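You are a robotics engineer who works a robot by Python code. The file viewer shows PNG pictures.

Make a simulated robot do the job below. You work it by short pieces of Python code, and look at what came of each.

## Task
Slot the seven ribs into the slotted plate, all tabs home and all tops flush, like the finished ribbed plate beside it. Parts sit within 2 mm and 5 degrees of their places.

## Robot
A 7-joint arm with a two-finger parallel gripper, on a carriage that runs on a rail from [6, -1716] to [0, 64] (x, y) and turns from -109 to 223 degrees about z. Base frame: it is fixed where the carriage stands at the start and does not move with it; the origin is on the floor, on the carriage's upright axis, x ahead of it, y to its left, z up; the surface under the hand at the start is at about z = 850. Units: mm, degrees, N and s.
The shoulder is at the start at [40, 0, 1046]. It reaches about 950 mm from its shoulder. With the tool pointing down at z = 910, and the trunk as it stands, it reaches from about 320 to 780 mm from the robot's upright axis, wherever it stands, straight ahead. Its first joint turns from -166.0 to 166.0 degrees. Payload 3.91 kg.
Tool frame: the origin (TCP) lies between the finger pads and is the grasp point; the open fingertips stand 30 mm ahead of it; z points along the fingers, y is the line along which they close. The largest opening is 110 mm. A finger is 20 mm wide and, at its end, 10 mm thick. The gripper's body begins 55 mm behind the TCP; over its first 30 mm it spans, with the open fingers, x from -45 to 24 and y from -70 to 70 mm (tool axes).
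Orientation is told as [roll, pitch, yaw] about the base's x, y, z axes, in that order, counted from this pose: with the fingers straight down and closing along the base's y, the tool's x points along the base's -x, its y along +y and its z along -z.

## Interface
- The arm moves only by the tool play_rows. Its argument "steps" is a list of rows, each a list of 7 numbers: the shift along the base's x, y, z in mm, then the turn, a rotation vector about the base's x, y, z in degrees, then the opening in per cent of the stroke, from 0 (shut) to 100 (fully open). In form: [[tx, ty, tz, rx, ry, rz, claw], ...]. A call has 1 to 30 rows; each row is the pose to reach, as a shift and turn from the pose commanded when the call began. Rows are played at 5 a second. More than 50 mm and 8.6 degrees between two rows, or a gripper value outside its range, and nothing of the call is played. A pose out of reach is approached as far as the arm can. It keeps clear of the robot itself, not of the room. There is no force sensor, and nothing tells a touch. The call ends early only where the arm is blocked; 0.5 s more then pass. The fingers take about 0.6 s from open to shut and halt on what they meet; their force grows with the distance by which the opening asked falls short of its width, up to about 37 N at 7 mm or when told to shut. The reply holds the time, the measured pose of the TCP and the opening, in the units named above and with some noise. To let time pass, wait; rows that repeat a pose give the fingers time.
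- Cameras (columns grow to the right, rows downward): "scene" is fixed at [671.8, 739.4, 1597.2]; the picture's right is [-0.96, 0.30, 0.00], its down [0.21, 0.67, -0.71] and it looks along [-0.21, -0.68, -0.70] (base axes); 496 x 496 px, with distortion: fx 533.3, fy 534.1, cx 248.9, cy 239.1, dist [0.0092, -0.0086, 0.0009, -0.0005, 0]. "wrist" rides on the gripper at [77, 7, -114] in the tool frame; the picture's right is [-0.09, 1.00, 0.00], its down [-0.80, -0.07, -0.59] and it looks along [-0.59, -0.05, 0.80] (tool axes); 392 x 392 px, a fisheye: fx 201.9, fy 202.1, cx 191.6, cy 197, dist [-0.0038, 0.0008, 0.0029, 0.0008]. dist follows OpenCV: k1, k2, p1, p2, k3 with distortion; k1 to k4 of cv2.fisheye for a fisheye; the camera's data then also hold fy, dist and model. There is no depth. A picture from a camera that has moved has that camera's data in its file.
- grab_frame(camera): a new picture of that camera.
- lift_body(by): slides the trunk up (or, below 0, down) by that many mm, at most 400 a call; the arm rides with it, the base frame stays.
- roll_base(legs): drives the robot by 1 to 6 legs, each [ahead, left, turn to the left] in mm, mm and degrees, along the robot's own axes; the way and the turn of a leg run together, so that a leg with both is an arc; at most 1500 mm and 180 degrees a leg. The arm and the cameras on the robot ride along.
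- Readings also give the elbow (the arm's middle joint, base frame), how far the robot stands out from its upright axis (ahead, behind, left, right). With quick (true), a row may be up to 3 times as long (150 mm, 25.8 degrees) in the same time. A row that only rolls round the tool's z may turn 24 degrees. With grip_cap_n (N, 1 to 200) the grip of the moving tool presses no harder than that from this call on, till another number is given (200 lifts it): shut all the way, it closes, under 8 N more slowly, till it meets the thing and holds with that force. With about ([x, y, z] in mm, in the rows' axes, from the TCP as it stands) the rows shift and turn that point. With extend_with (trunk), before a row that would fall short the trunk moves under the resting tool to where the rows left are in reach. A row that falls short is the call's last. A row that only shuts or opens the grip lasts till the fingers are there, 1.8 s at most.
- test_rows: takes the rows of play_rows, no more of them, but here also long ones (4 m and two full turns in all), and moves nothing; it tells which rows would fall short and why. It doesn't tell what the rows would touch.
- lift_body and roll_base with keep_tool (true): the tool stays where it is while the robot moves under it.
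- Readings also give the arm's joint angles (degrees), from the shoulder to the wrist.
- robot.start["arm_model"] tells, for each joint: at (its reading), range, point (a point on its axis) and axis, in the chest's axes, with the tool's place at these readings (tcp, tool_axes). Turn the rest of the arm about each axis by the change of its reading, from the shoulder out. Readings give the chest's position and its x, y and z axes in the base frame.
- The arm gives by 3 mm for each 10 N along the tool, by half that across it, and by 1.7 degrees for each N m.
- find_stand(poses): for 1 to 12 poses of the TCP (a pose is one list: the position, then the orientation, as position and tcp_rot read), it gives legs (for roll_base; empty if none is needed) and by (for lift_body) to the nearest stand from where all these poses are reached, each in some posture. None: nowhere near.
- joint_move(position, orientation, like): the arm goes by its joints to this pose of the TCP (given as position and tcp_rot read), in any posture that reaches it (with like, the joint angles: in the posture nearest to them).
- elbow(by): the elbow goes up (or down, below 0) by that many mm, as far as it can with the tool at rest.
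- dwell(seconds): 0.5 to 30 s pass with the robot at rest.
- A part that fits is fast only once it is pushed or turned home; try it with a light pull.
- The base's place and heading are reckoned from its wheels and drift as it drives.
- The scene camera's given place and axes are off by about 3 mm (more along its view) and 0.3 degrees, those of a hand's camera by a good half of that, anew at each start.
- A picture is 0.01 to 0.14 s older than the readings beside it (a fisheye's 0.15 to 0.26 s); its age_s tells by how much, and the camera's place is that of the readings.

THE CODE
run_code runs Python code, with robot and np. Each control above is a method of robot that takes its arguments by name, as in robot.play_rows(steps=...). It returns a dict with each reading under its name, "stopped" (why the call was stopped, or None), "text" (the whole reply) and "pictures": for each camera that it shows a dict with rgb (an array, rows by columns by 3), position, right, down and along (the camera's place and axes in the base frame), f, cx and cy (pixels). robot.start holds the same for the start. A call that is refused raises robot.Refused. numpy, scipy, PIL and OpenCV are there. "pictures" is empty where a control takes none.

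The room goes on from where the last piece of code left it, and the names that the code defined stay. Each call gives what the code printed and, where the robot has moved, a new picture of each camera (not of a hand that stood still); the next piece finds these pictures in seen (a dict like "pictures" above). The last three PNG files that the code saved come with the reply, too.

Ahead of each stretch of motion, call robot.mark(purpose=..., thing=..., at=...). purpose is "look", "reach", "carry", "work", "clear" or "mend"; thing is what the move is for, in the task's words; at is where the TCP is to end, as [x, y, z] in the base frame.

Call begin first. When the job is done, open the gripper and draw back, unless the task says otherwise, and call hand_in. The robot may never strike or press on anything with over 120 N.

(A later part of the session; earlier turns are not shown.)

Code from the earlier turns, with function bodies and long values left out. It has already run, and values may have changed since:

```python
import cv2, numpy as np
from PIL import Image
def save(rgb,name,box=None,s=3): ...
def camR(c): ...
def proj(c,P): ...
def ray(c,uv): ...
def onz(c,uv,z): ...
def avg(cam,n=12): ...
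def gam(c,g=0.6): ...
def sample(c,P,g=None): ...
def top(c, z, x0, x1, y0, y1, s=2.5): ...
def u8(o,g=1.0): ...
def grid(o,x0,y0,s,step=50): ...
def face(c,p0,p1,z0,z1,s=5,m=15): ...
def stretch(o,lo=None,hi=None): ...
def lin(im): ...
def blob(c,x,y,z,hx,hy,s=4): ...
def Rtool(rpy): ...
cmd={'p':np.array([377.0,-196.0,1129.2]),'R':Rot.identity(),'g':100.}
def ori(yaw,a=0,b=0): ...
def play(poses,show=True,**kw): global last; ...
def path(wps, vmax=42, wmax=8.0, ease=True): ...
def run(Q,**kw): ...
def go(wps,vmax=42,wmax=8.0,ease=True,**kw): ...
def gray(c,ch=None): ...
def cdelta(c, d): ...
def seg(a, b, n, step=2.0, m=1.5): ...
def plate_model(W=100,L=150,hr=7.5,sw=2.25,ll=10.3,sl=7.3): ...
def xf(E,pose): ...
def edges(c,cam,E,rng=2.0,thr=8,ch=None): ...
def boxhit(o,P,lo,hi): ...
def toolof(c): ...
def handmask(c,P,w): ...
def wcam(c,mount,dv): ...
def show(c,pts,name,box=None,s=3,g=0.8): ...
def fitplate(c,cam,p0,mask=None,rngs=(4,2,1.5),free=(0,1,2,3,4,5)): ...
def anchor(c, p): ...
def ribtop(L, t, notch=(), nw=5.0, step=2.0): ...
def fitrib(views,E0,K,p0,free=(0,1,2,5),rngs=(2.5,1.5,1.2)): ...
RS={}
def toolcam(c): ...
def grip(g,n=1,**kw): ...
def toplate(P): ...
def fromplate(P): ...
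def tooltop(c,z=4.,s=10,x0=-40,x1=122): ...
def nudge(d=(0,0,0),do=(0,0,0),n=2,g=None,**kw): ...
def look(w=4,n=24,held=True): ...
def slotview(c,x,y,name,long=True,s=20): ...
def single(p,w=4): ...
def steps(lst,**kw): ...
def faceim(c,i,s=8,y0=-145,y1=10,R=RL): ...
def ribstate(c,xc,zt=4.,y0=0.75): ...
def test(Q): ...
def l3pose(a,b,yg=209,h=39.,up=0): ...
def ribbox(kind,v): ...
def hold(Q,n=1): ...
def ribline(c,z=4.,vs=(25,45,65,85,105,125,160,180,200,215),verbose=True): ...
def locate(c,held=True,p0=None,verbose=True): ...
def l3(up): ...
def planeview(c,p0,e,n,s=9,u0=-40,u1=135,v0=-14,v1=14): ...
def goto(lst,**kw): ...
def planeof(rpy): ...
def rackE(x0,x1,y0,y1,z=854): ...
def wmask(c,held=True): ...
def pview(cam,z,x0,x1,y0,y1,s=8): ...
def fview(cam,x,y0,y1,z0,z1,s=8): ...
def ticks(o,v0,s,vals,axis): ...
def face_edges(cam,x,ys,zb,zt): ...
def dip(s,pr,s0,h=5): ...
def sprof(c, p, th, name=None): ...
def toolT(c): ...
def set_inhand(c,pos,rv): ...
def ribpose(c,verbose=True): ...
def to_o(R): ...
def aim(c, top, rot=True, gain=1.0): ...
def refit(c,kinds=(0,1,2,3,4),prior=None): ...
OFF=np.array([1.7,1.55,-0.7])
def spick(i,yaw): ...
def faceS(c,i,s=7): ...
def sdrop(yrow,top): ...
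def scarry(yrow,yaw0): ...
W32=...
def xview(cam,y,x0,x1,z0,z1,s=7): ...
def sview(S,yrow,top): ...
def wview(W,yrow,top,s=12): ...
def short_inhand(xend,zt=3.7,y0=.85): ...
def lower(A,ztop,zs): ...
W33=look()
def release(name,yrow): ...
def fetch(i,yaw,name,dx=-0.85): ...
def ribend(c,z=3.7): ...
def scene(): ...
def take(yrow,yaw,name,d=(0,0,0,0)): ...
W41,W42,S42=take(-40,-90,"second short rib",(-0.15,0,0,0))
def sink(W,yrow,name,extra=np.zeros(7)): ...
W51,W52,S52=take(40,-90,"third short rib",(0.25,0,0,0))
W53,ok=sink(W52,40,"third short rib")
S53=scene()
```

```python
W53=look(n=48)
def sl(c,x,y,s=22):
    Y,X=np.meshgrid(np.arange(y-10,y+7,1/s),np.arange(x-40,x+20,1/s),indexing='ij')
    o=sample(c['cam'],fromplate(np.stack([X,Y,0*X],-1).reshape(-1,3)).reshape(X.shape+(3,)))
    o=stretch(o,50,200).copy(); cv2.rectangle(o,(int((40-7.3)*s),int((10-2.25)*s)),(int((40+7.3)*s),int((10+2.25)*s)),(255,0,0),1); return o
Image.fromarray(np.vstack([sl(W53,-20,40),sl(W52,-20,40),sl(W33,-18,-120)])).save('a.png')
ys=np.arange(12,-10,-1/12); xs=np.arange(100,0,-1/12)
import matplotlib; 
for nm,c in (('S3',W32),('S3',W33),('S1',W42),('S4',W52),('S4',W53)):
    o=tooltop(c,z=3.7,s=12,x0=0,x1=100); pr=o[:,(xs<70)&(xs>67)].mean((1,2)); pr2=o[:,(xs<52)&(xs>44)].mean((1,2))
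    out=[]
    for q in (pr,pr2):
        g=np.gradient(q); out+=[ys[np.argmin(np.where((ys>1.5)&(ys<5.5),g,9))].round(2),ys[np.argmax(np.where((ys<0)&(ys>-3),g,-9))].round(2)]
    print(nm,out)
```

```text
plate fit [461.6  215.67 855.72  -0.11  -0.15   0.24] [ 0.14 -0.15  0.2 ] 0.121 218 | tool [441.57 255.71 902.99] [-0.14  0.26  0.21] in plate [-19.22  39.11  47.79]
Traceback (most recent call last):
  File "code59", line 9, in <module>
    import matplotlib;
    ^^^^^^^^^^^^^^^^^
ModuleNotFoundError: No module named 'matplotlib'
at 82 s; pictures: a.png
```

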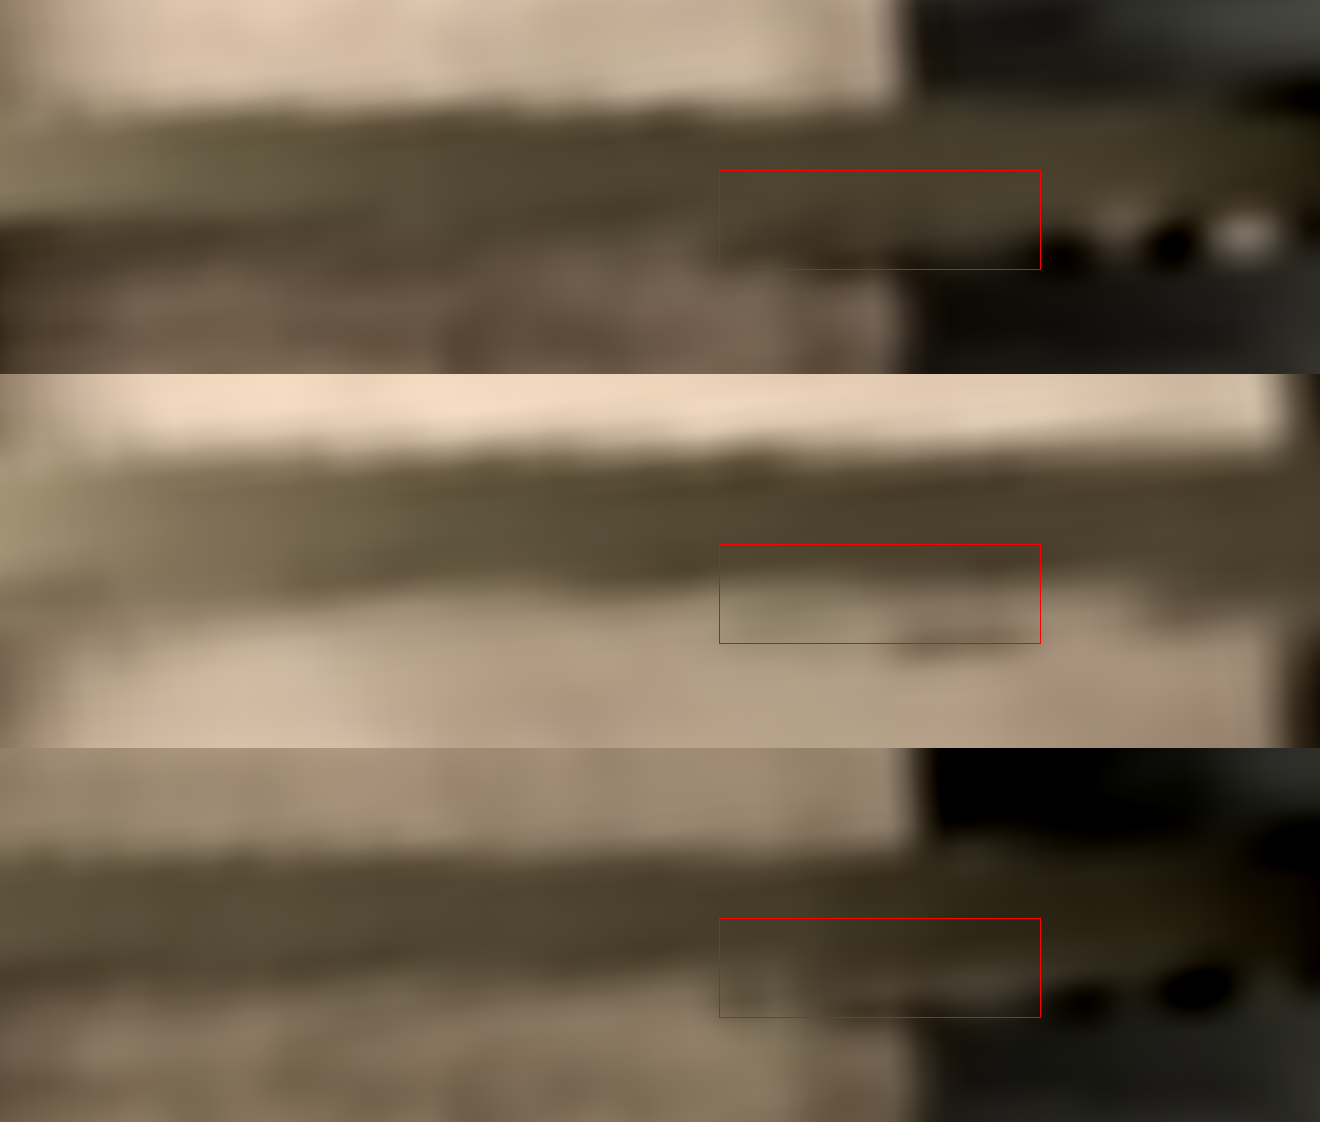

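```python
robot.mark(purpose="mend",thing="third short rib",at=[float(v) for v in sdrop(40,40)])
steps([(-.2,0.05,2.0,0,0,.4),(-.25,-0.1,1.8,0,0,1.1),(-.25,0.0,0.8,0,0,.6),(-.25,0.1,0,0,0,.3),(-.25,0.1,0,0,0,.3)])
W54=look(); p,Rr,tab=ribpose(W54)
if tab[2]<-2.8:
    robot.mark(purpose="work",thing="third short rib",at=[float(v) for v in sdrop(40,40)])
    steps([(0,0,-3),(0,0,-6.3),(0,0,-6.3)])
    W55=look(); p,Rr,tab=ribpose(W55)
S55=scene(); Image.fromarray(sview(S55,40,40)).save('a.png')
```

```text
t 83.0 cmd [441.23 254.52 899.56] [0.09 0.07 0.3 ] | pos [440.0, 254.8, 898.9] [0.0, 0.1, 0.2] w 3.7 stop None q [-15.2, 26.3, 12.2, 117.7, -8.8, 36.9, 33.0] chest [-0.5, 64.8, 1046.4]
plate fit [460.42 217.1  856.34  -0.56   0.3    0.35] [ 0.2  -0.2   0.16] 0.12 203 | tool [440.94 255.47 899.18] [ 0.56 -0.11  0.24] in plate [-19.86  38.88  43.98]
rib top [-0.12 39.74 40.32] tab level [-0.04 40.18 -4.68] rot [ 0.56 -0.11 -0.06]
t 83.7 cmd [441.23 254.52 893.26] [0.09 0.07 0.3 ] | pos [440.1, 254.8, 898.7] [0.1, 0.2, 0.2] w 3.7 stop None q [-15.2, 26.6, 12.2, 117.5, -8.7, 37.0, 32.9] chest [-0.6, 64.1, 1046.5]
plate fit [460.44 217.35 856.53  -0.06   0.01   0.34] [ 0.17 -0.21  0.17] 0.114 204 | tool [441.23 255.63 898.62] [0.09 0.28 0.22] in plate [-19.56  39.03  43.42]
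rib top [ 0.15 39.86 39.62] tab level [-0.07 39.93 -5.38] rot [ 0.09  0.28 -0.08]
at 84 s; pictures: scene, wrist, a.png
```

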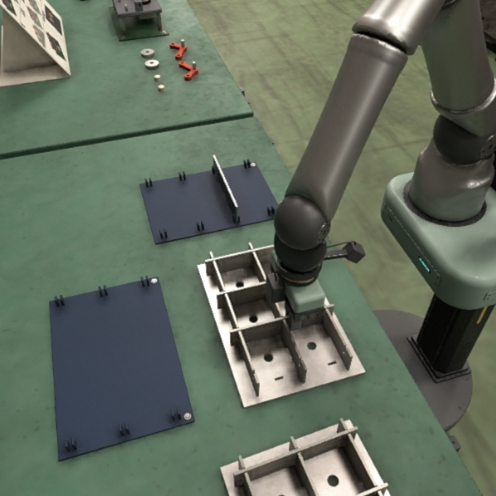

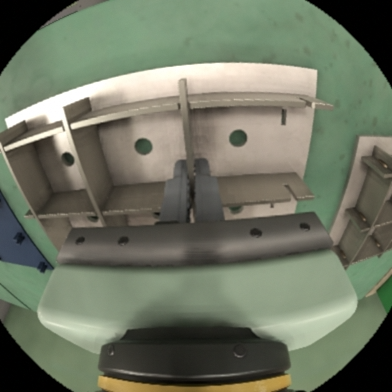

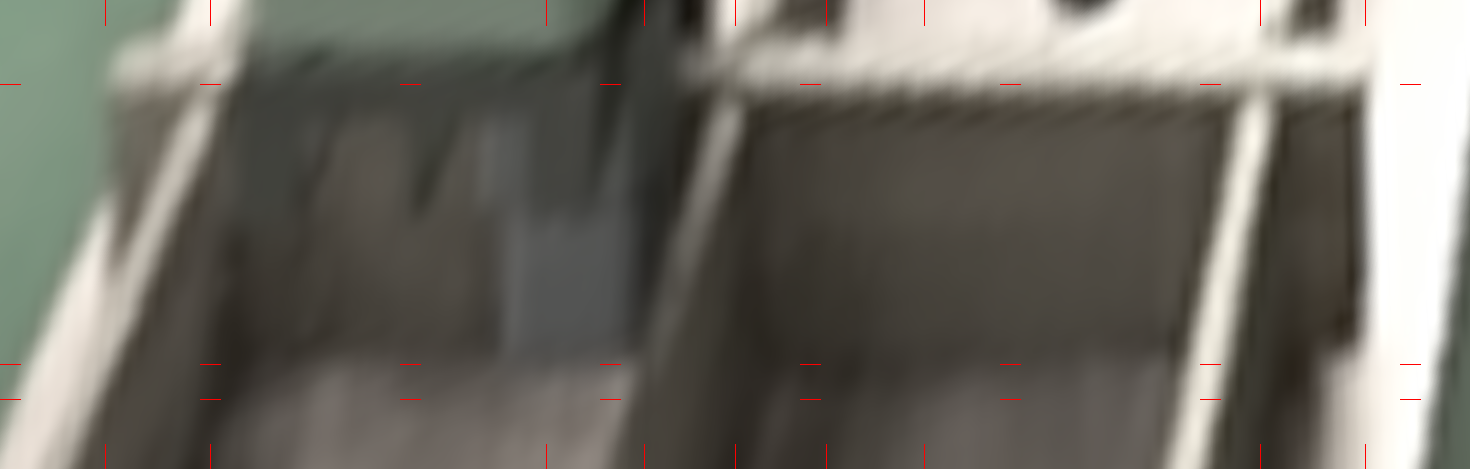

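```python
release("third short rib",40)
RS[2][1]=-114.2
W60,k=fetch(2,90,"fourth short rib",dx=-0.7)
```

```text
t 84.4 cmd [441.23 254.52 898.6 ] [0.09 0.07 0.3 ] | pos [440.3, 254.8, 899.5] [0.1, 0.3, 0.2] w 28.8 stop None q [-15.2, 26.6, 12.1, 117.6, -8.7, 36.9, 32.9] chest [-0.1, 64.2, 1046.0]
17 every row is in reach
t 87.9 cmd [ 455.48 -133.75  903.2 ] [ 0.    0.   90.33] | pos [455.5, -133.4, 903.3] [0.1, -0.2, 90.3] w 28.8 stop None q [40.7, 28.4, 18.5, 114.4, -13.5, 39.5, -104.2] chest [-0.1, 64.2, 1046.2]
[[ 64.93  55.92  43.5   30.36  19.84   4.52 -12.76 -27.52]
 [ -0.84  -0.99  -1.02  -1.07  -1.25  -1.11  -1.18  -1.35]
 [  3.29   3.3    3.13   3.46   3.13   3.26   3.65   3.16]]
rib centre y at TCP 0.85 slope deg 0.25
at 88 s; pictures: scene, wrist, a.png
```

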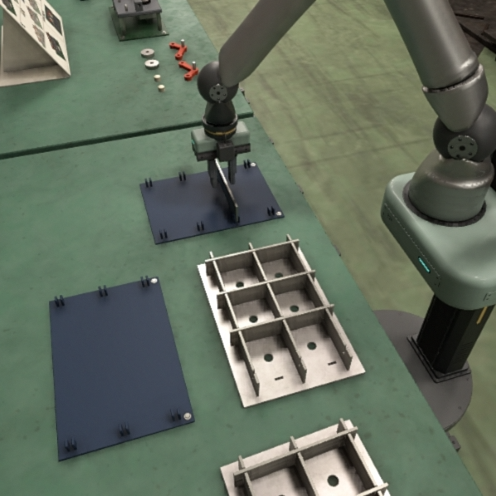

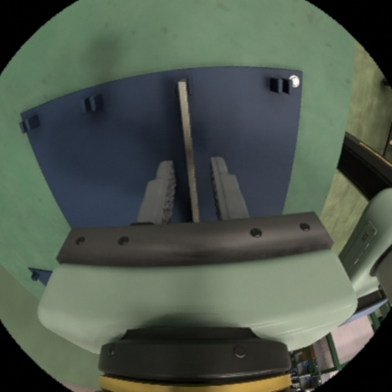

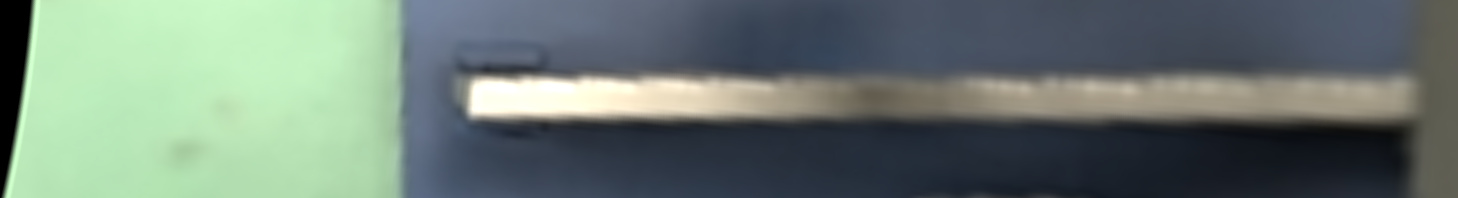

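```python
def sdrop(yrow,top): return fromplate([-17.15-1.3,yrow-0.7,top+3.5])-OFF
W61,W62,S62=take(120,90,"fourth short rib",(-0.1,0,0,0))
```

```text
t 88.5 cmd [ 455.38 -133.75  903.2 ] [ 0.    0.   90.33] | pos [455.5, -133.4, 903.2] [-0.3, -0.2, 90.3] w 3.5 stop None q [40.8, 28.2, 18.5, 114.8, -13.5, 38.8, -104.1] chest [0.1, 63.9, 1046.1]
rib centre y at TCP 0.88 slope deg 0.49
end in rack 69.80000000000038
t 92.6 cmd [440.23 334.35 942.9 ] [0.  0.  0.2] | pos [440.1, 334.3, 943.4] [0.0, -0.2, 0.4] w 4.0 stop None q [-20.8, 26.6, 16.5, 108.7, -10.3, 46.0, 42.4] chest [0.2, 64.0, 1046.2]
plate fit [461.64 214.91 854.94  -0.38  -0.01   0.31] [ 0.09 -0.02  0.  ] 0.176 193 | tool [440.39 334.78 942.8 ] [ 0.38 -0.12  0.47] in plate [-19.99 118.18  87.6 ]
end 71.1000000000003
rib top [  0.51 119.12  83.95] tab level [  0.61 119.42  38.95] rot [ 0.38 -0.12  0.17]
at 93 s; pictures: scene, wrist, a.png, b.png, c.png
```

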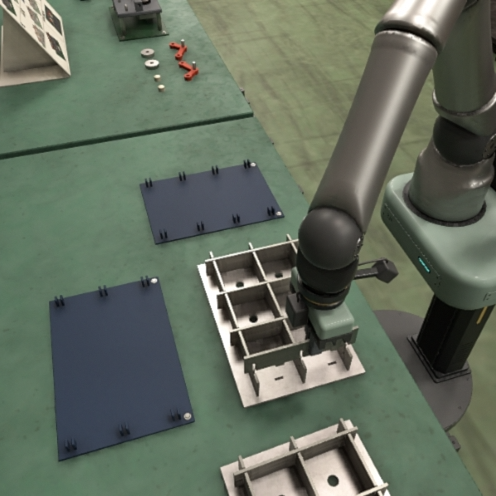

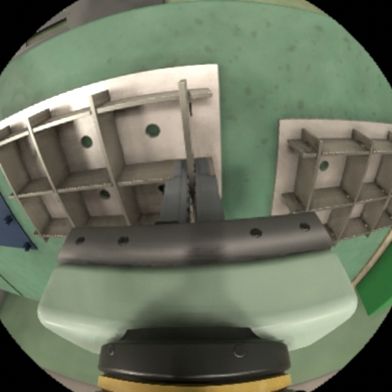

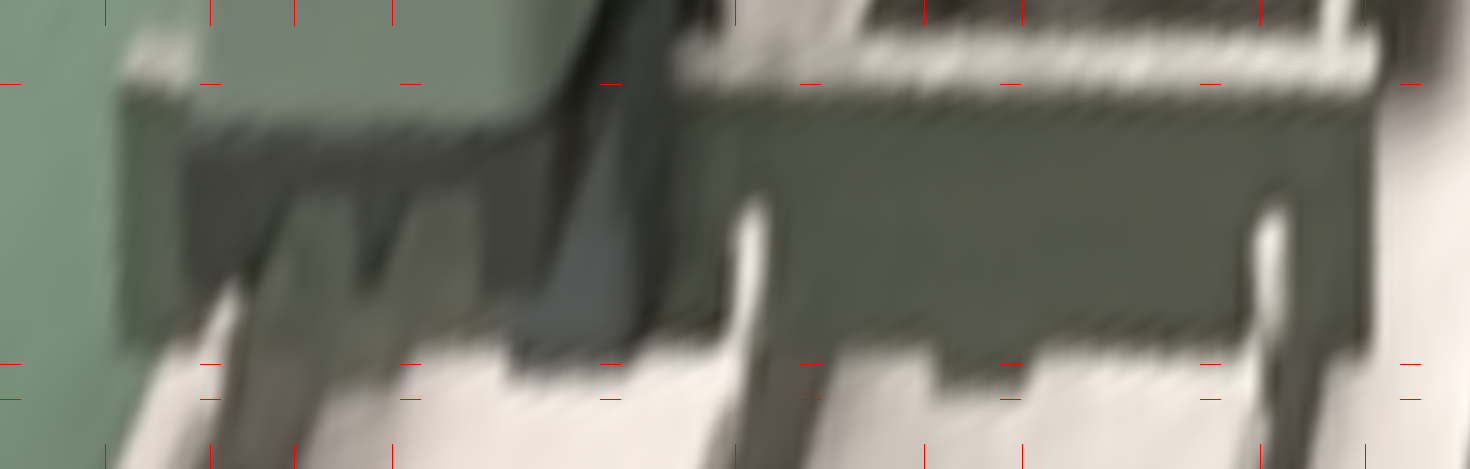

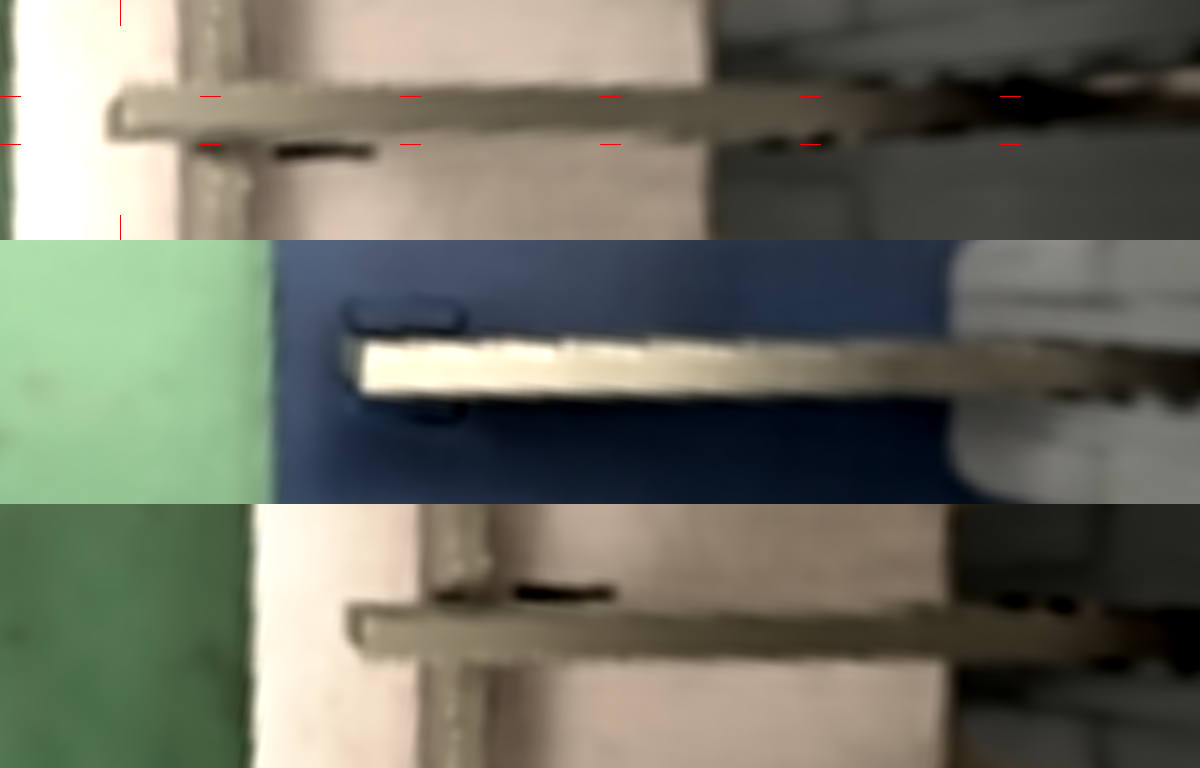

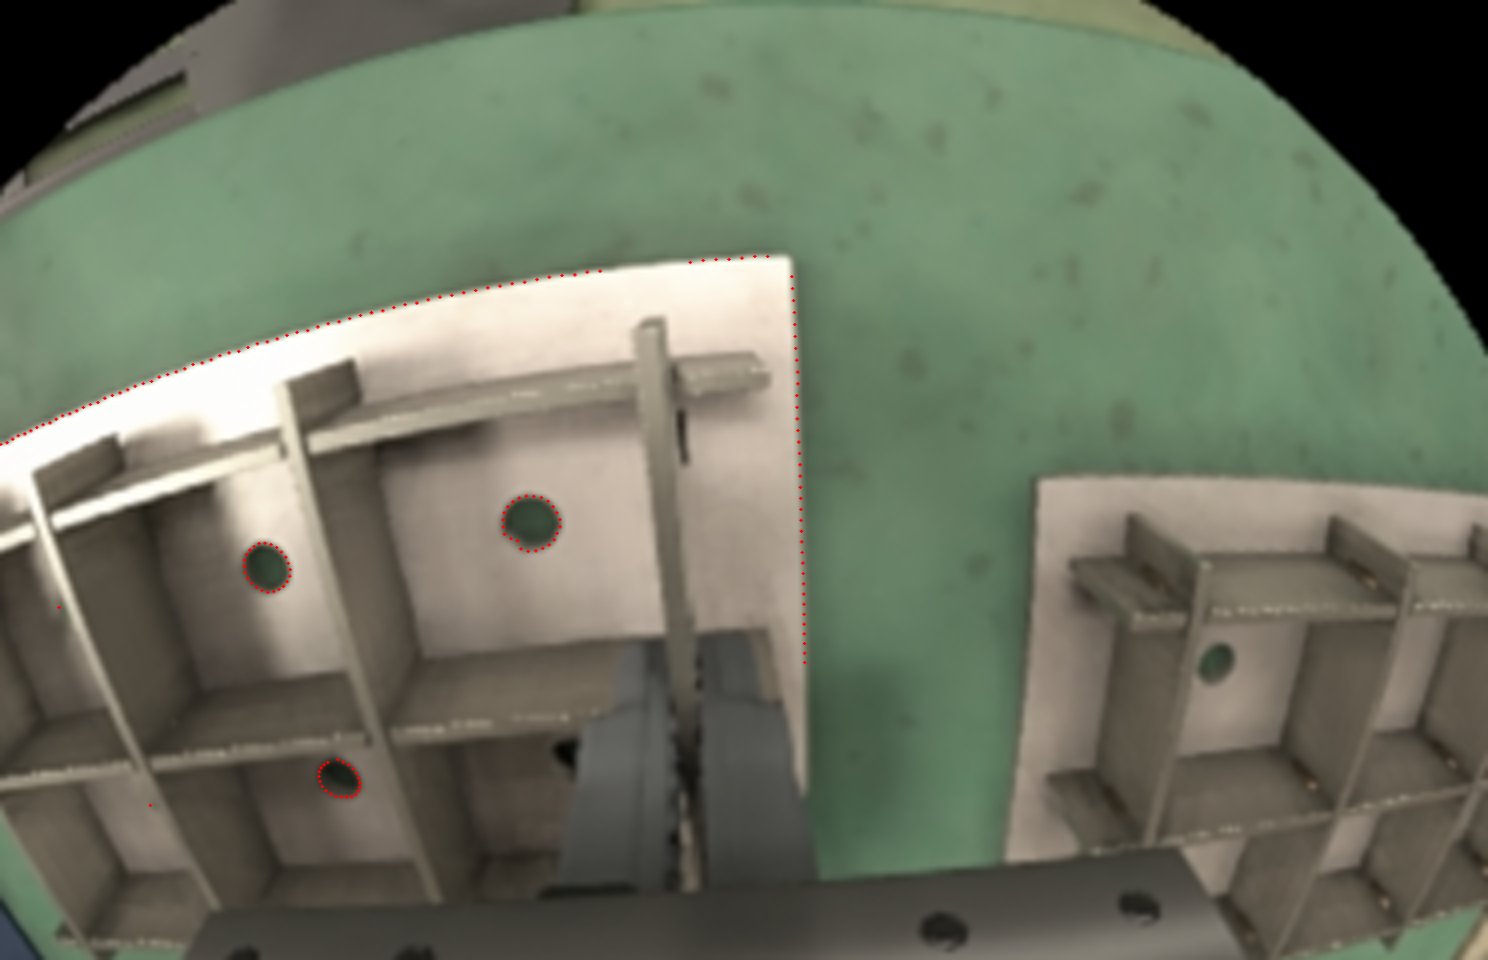

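```python
W63,ok=sink(W62,120,"fourth short rib",np.array([0,-.12,0,0,0,.22,0])); print(ok)
S63=scene(); Image.fromarray(sview(S63,120,40)).save('a.png')
```

```text
trim [-0.61  0.84  0.05 -0.17 -0.12 -0.16  0.  ]
t 94.5 cmd [439.61 335.19 905.3 ] [-0.16  0.12  0.03] | pos [439.8, 334.9, 905.0] [-0.1, -0.1, 0.1] w 4.0 stop None q [-22.0, 30.2, 15.2, 109.9, -11.6, 41.2, 44.0] chest [0.2, 64.0, 1046.2]
plate fit [461.61 215.57 854.49  -0.16   0.12   0.25] [ 0.27 -0.14  0.  ] 0.144 148 | tool [439.85 335.87 905.92] [ 0.08 -0.2   0.01] in plate [-20.53 119.28  50.72]
rib top [ -0.01 120.04  47.09] tab level [  0.14 120.1    2.09] rot [ 0.08 -0.2  -0.29]
t 95.6 cmd [439.61 335.12 899.51] [-0.16  0.12  0.03] | pos [439.8, 335.2, 900.5] [-0.1, -0.1, 0.1] w 4.0 stop None q [-22.2, 30.8, 15.0, 110.1, -11.9, 40.5, 44.3] chest [0.1, 63.9, 1046.3]
plate fit [460.86 216.39 854.94  -0.01  -0.1    0.34] [ 0.12 -0.15  0.  ] 0.143 140 | tool [440.   335.91 899.09] [-0.05  0.05  0.06] in plate [-20.37 119.32  43.89]
rib top [  0.12 120.08  40.17] tab level [  0.08 120.04  -4.83] rot [-0.05  0.05 -0.24]
t 96.3 cmd [439.61 335.12 893.71] [-0.16  0.12  0.03] | pos [439.8, 335.3, 900.5] [-0.1, -0.1, 0.1] w 4.0 stop None q [-22.2, 30.9, 15.0, 110.0, -11.9, 40.5, 44.2] chest [-0.4, 63.6, 1046.5]
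plate fit [461.05 216.34 855.23  -0.21   0.03   0.38] [ 0.21 -0.15  0.  ] 0.135 138 | tool [439.8  335.78 899.17] [ 0.17 -0.08  0.02] in plate [-20.58 119.19  43.97]
rib top [ -0.07 119.96  40.3 ] tab level [ -0.01 120.09  -4.7 ] rot [ 0.17 -0.08 -0.28]
True
at 96 s; pictures: scene, wrist, a.png
```

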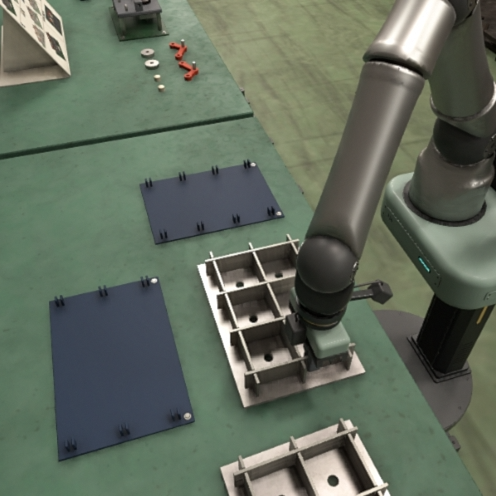

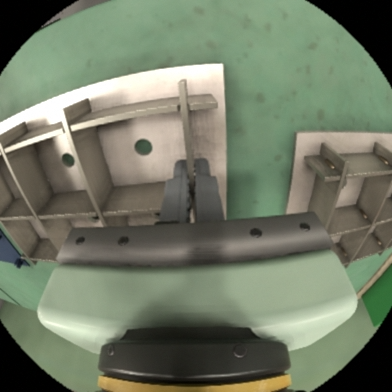

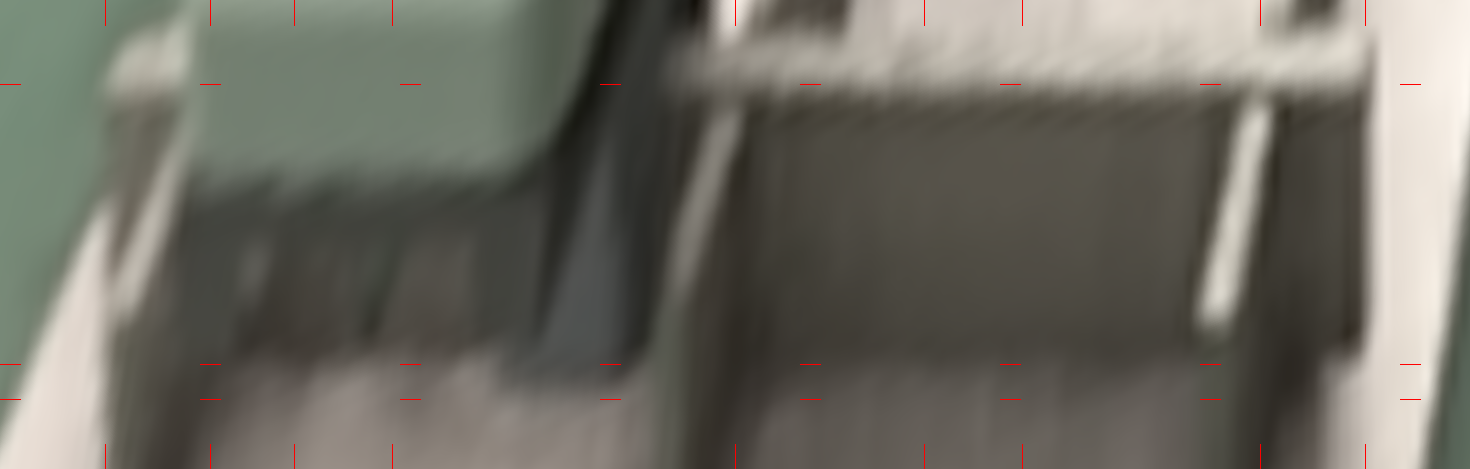

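```python
release("fourth short rib",120)
robot.mark(purpose="clear",thing="slotted plate",at=[445,110,1080])
p=cmd['p'].copy()
run(hold(path([(p+[0,0,36],tuple(cmd['o']),26),(p+[0,-25,90],(0,0,0),45),((445,110,1080),(0,0,0),100)])))
WF=avg('wrist',48); WF['w']=110; SF=scene(); locate(WF,held=False)
def overlay(cam,s,xr=(-110,110),yr=(-160,160)):
    o=u8(pview(cam,40,xr[0],xr[1],yr[0],yr[1],s),.9).copy()
    f=lambda x,y:(int(round((y-yr[0])*s)),int(round((x-xr[0])*s)))
    for x in (-75,0,75): cv2.rectangle(o,f(x-2,-140),f(x+2,140),(255,0,0),1)
    for y in (-120,-40,40,120): cv2.rectangle(o,f(-90,y-2),f(90,y+2),(255,0,0),1)
    return o
Image.fromarray(overlay(SF['cam'],4.5)).save('a.png'); Image.fromarray(overlay(WF['cam'],4.5)).save('b.png')
save(gam(SF,.9),'c.png',(185,220,410,496),5)
```

```text
t 97.0 cmd [439.61 335.12 898.6 ] [-0.16  0.12  0.03] | pos [439.6, 336.0, 899.5] [-0.4, 0.0, 0.0] w 28.5 stop None q [-22.6, 31.0, 14.7, 109.8, -12.1, 40.9, 44.5] chest [-0.1, 63.9, 1046.1]
t 99.6 cmd [ 445.  110. 1080.] [0. 0. 0.] | pos [444.2, 110.6, 1079.6] [0.0, -0.1, 0.1] w 107.7 stop None q [1.3, 5.2, 8.4, 113.1, -1.0, 61.7, 7.5] chest [0.1, 63.9, 1046.2]
plate fit [461.19 215.19 855.07  -0.04   0.14   0.28] [0.08 0.13 0.  ] 0.147 306 | tool [ 444.76  110.97 1079.44] [-0.08 -0.21  0.06] in plate [ -16.8  -105.65  224.24]
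at 100 s; pictures: scene, wrist, a.png, b.png, c.png
```

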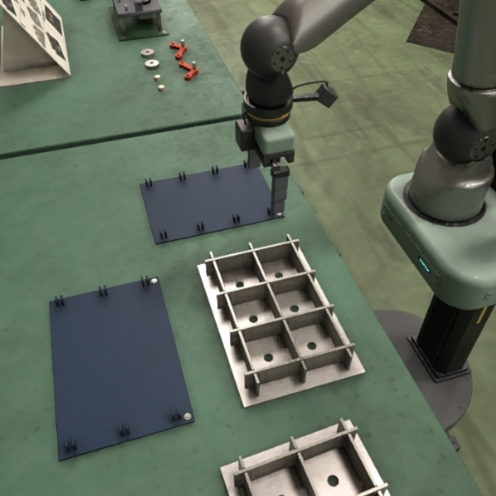

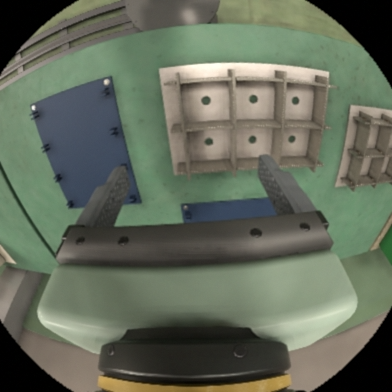

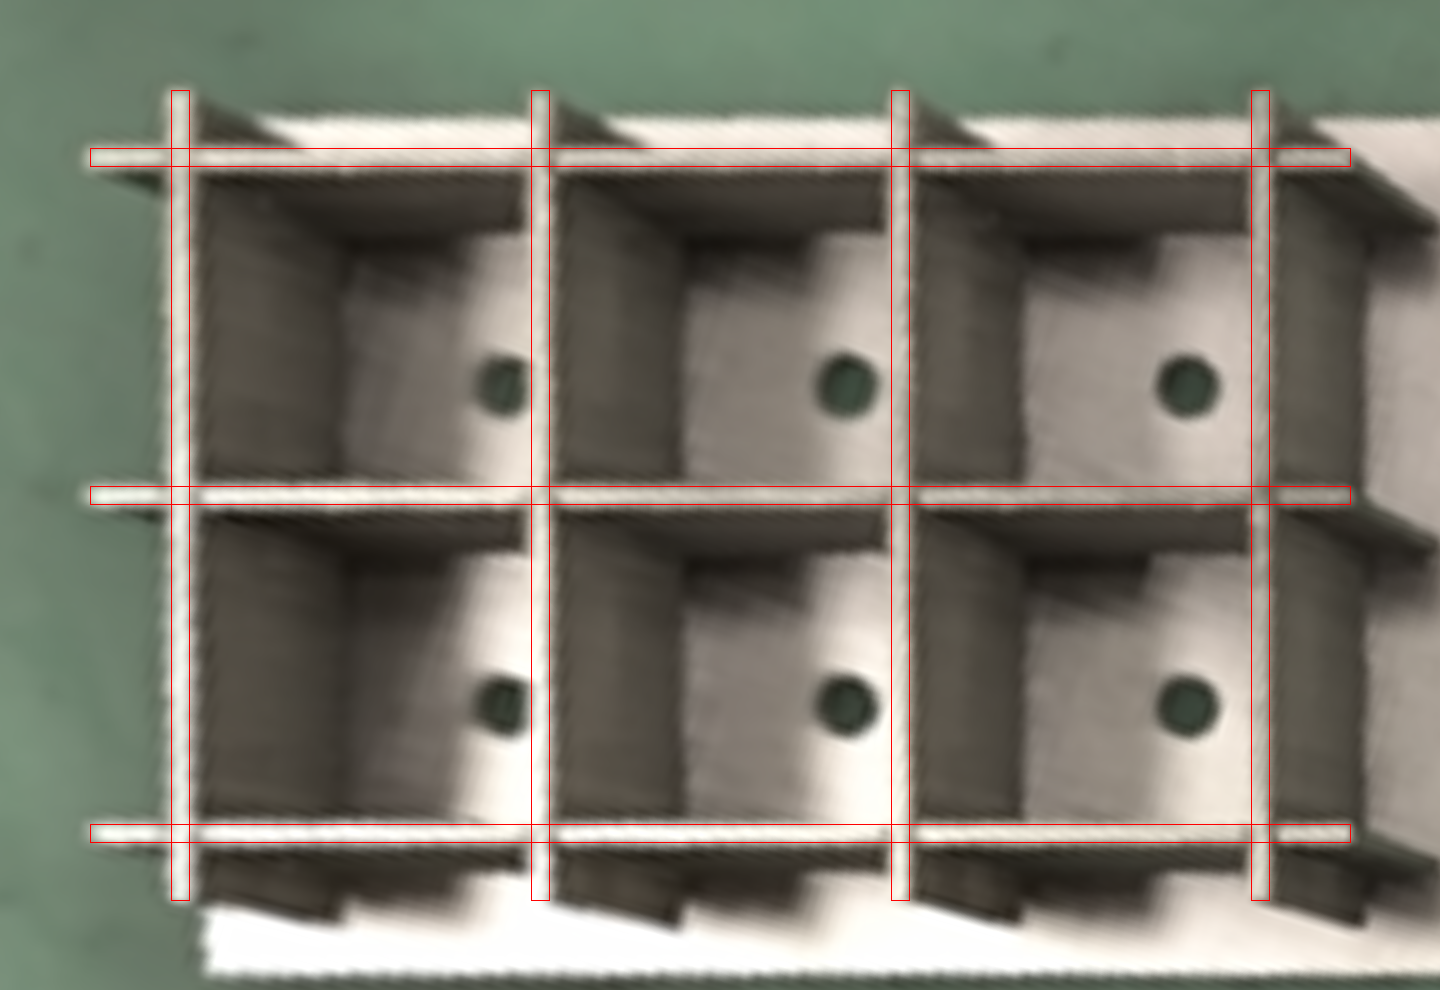

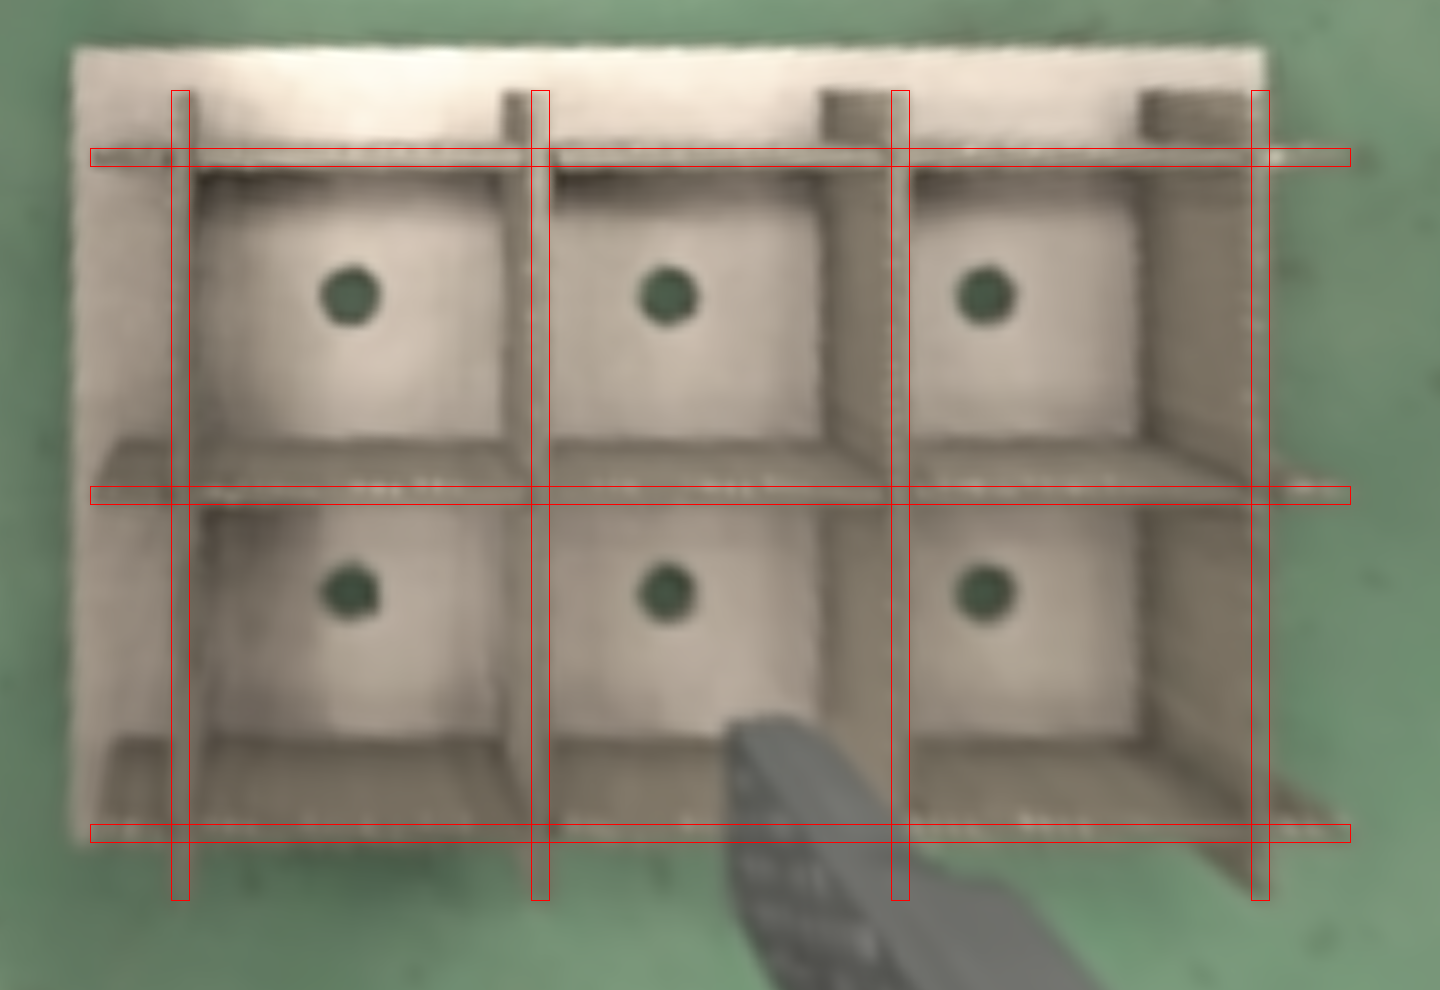

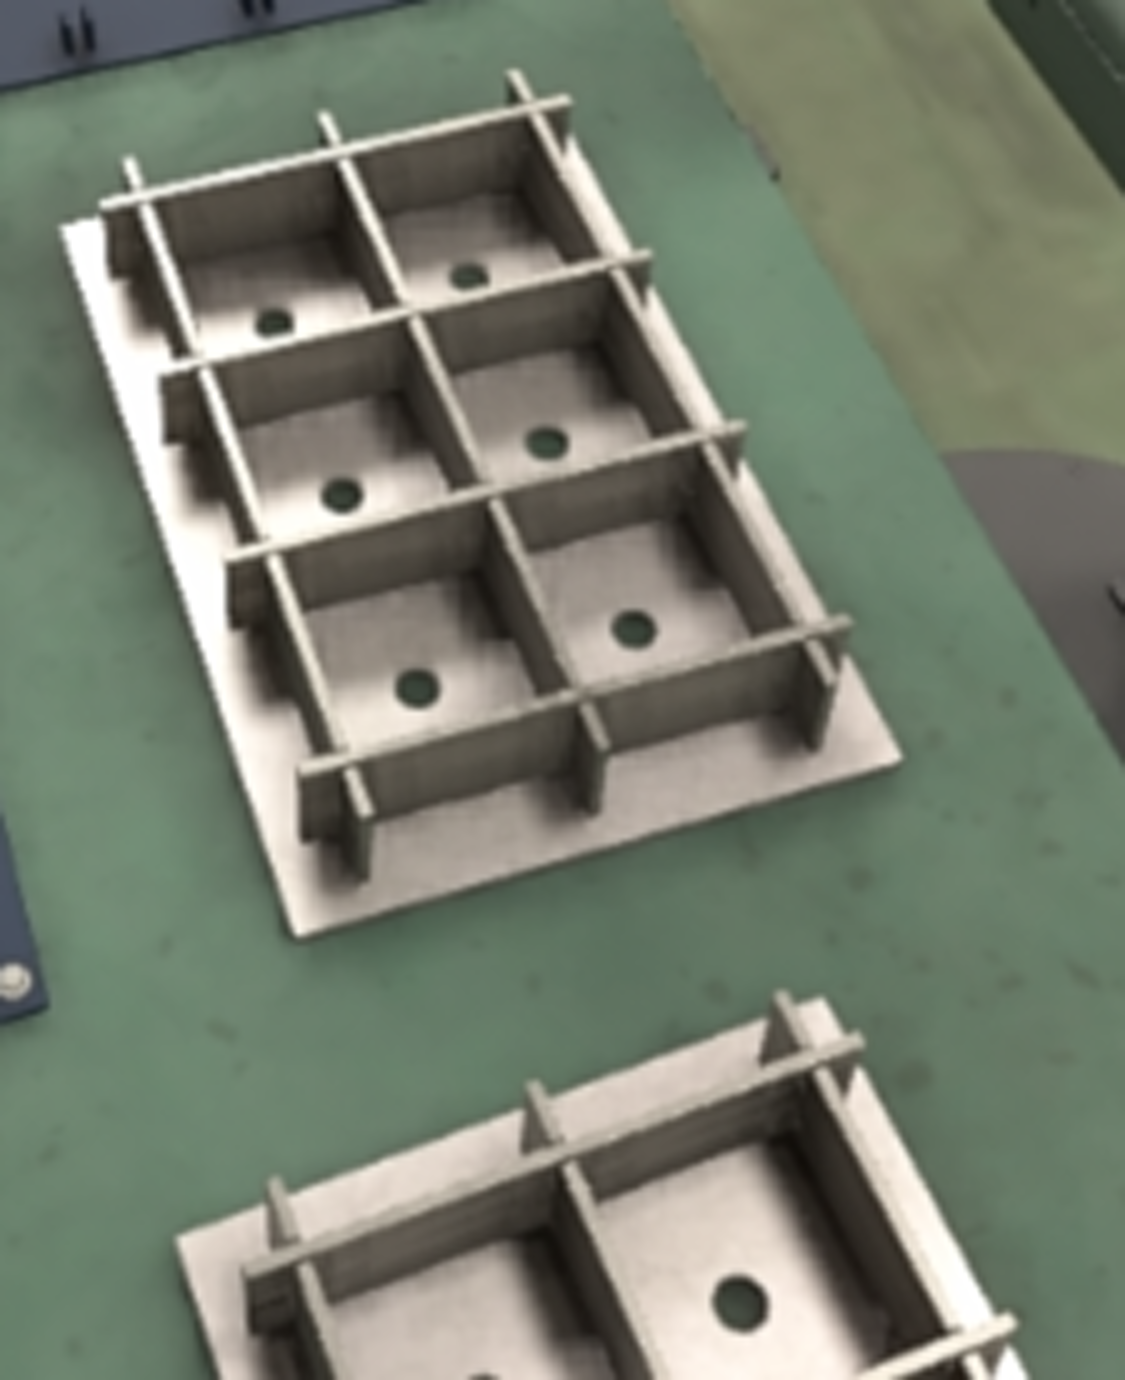

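Request:
hand_in()

```text
Handed in.
```

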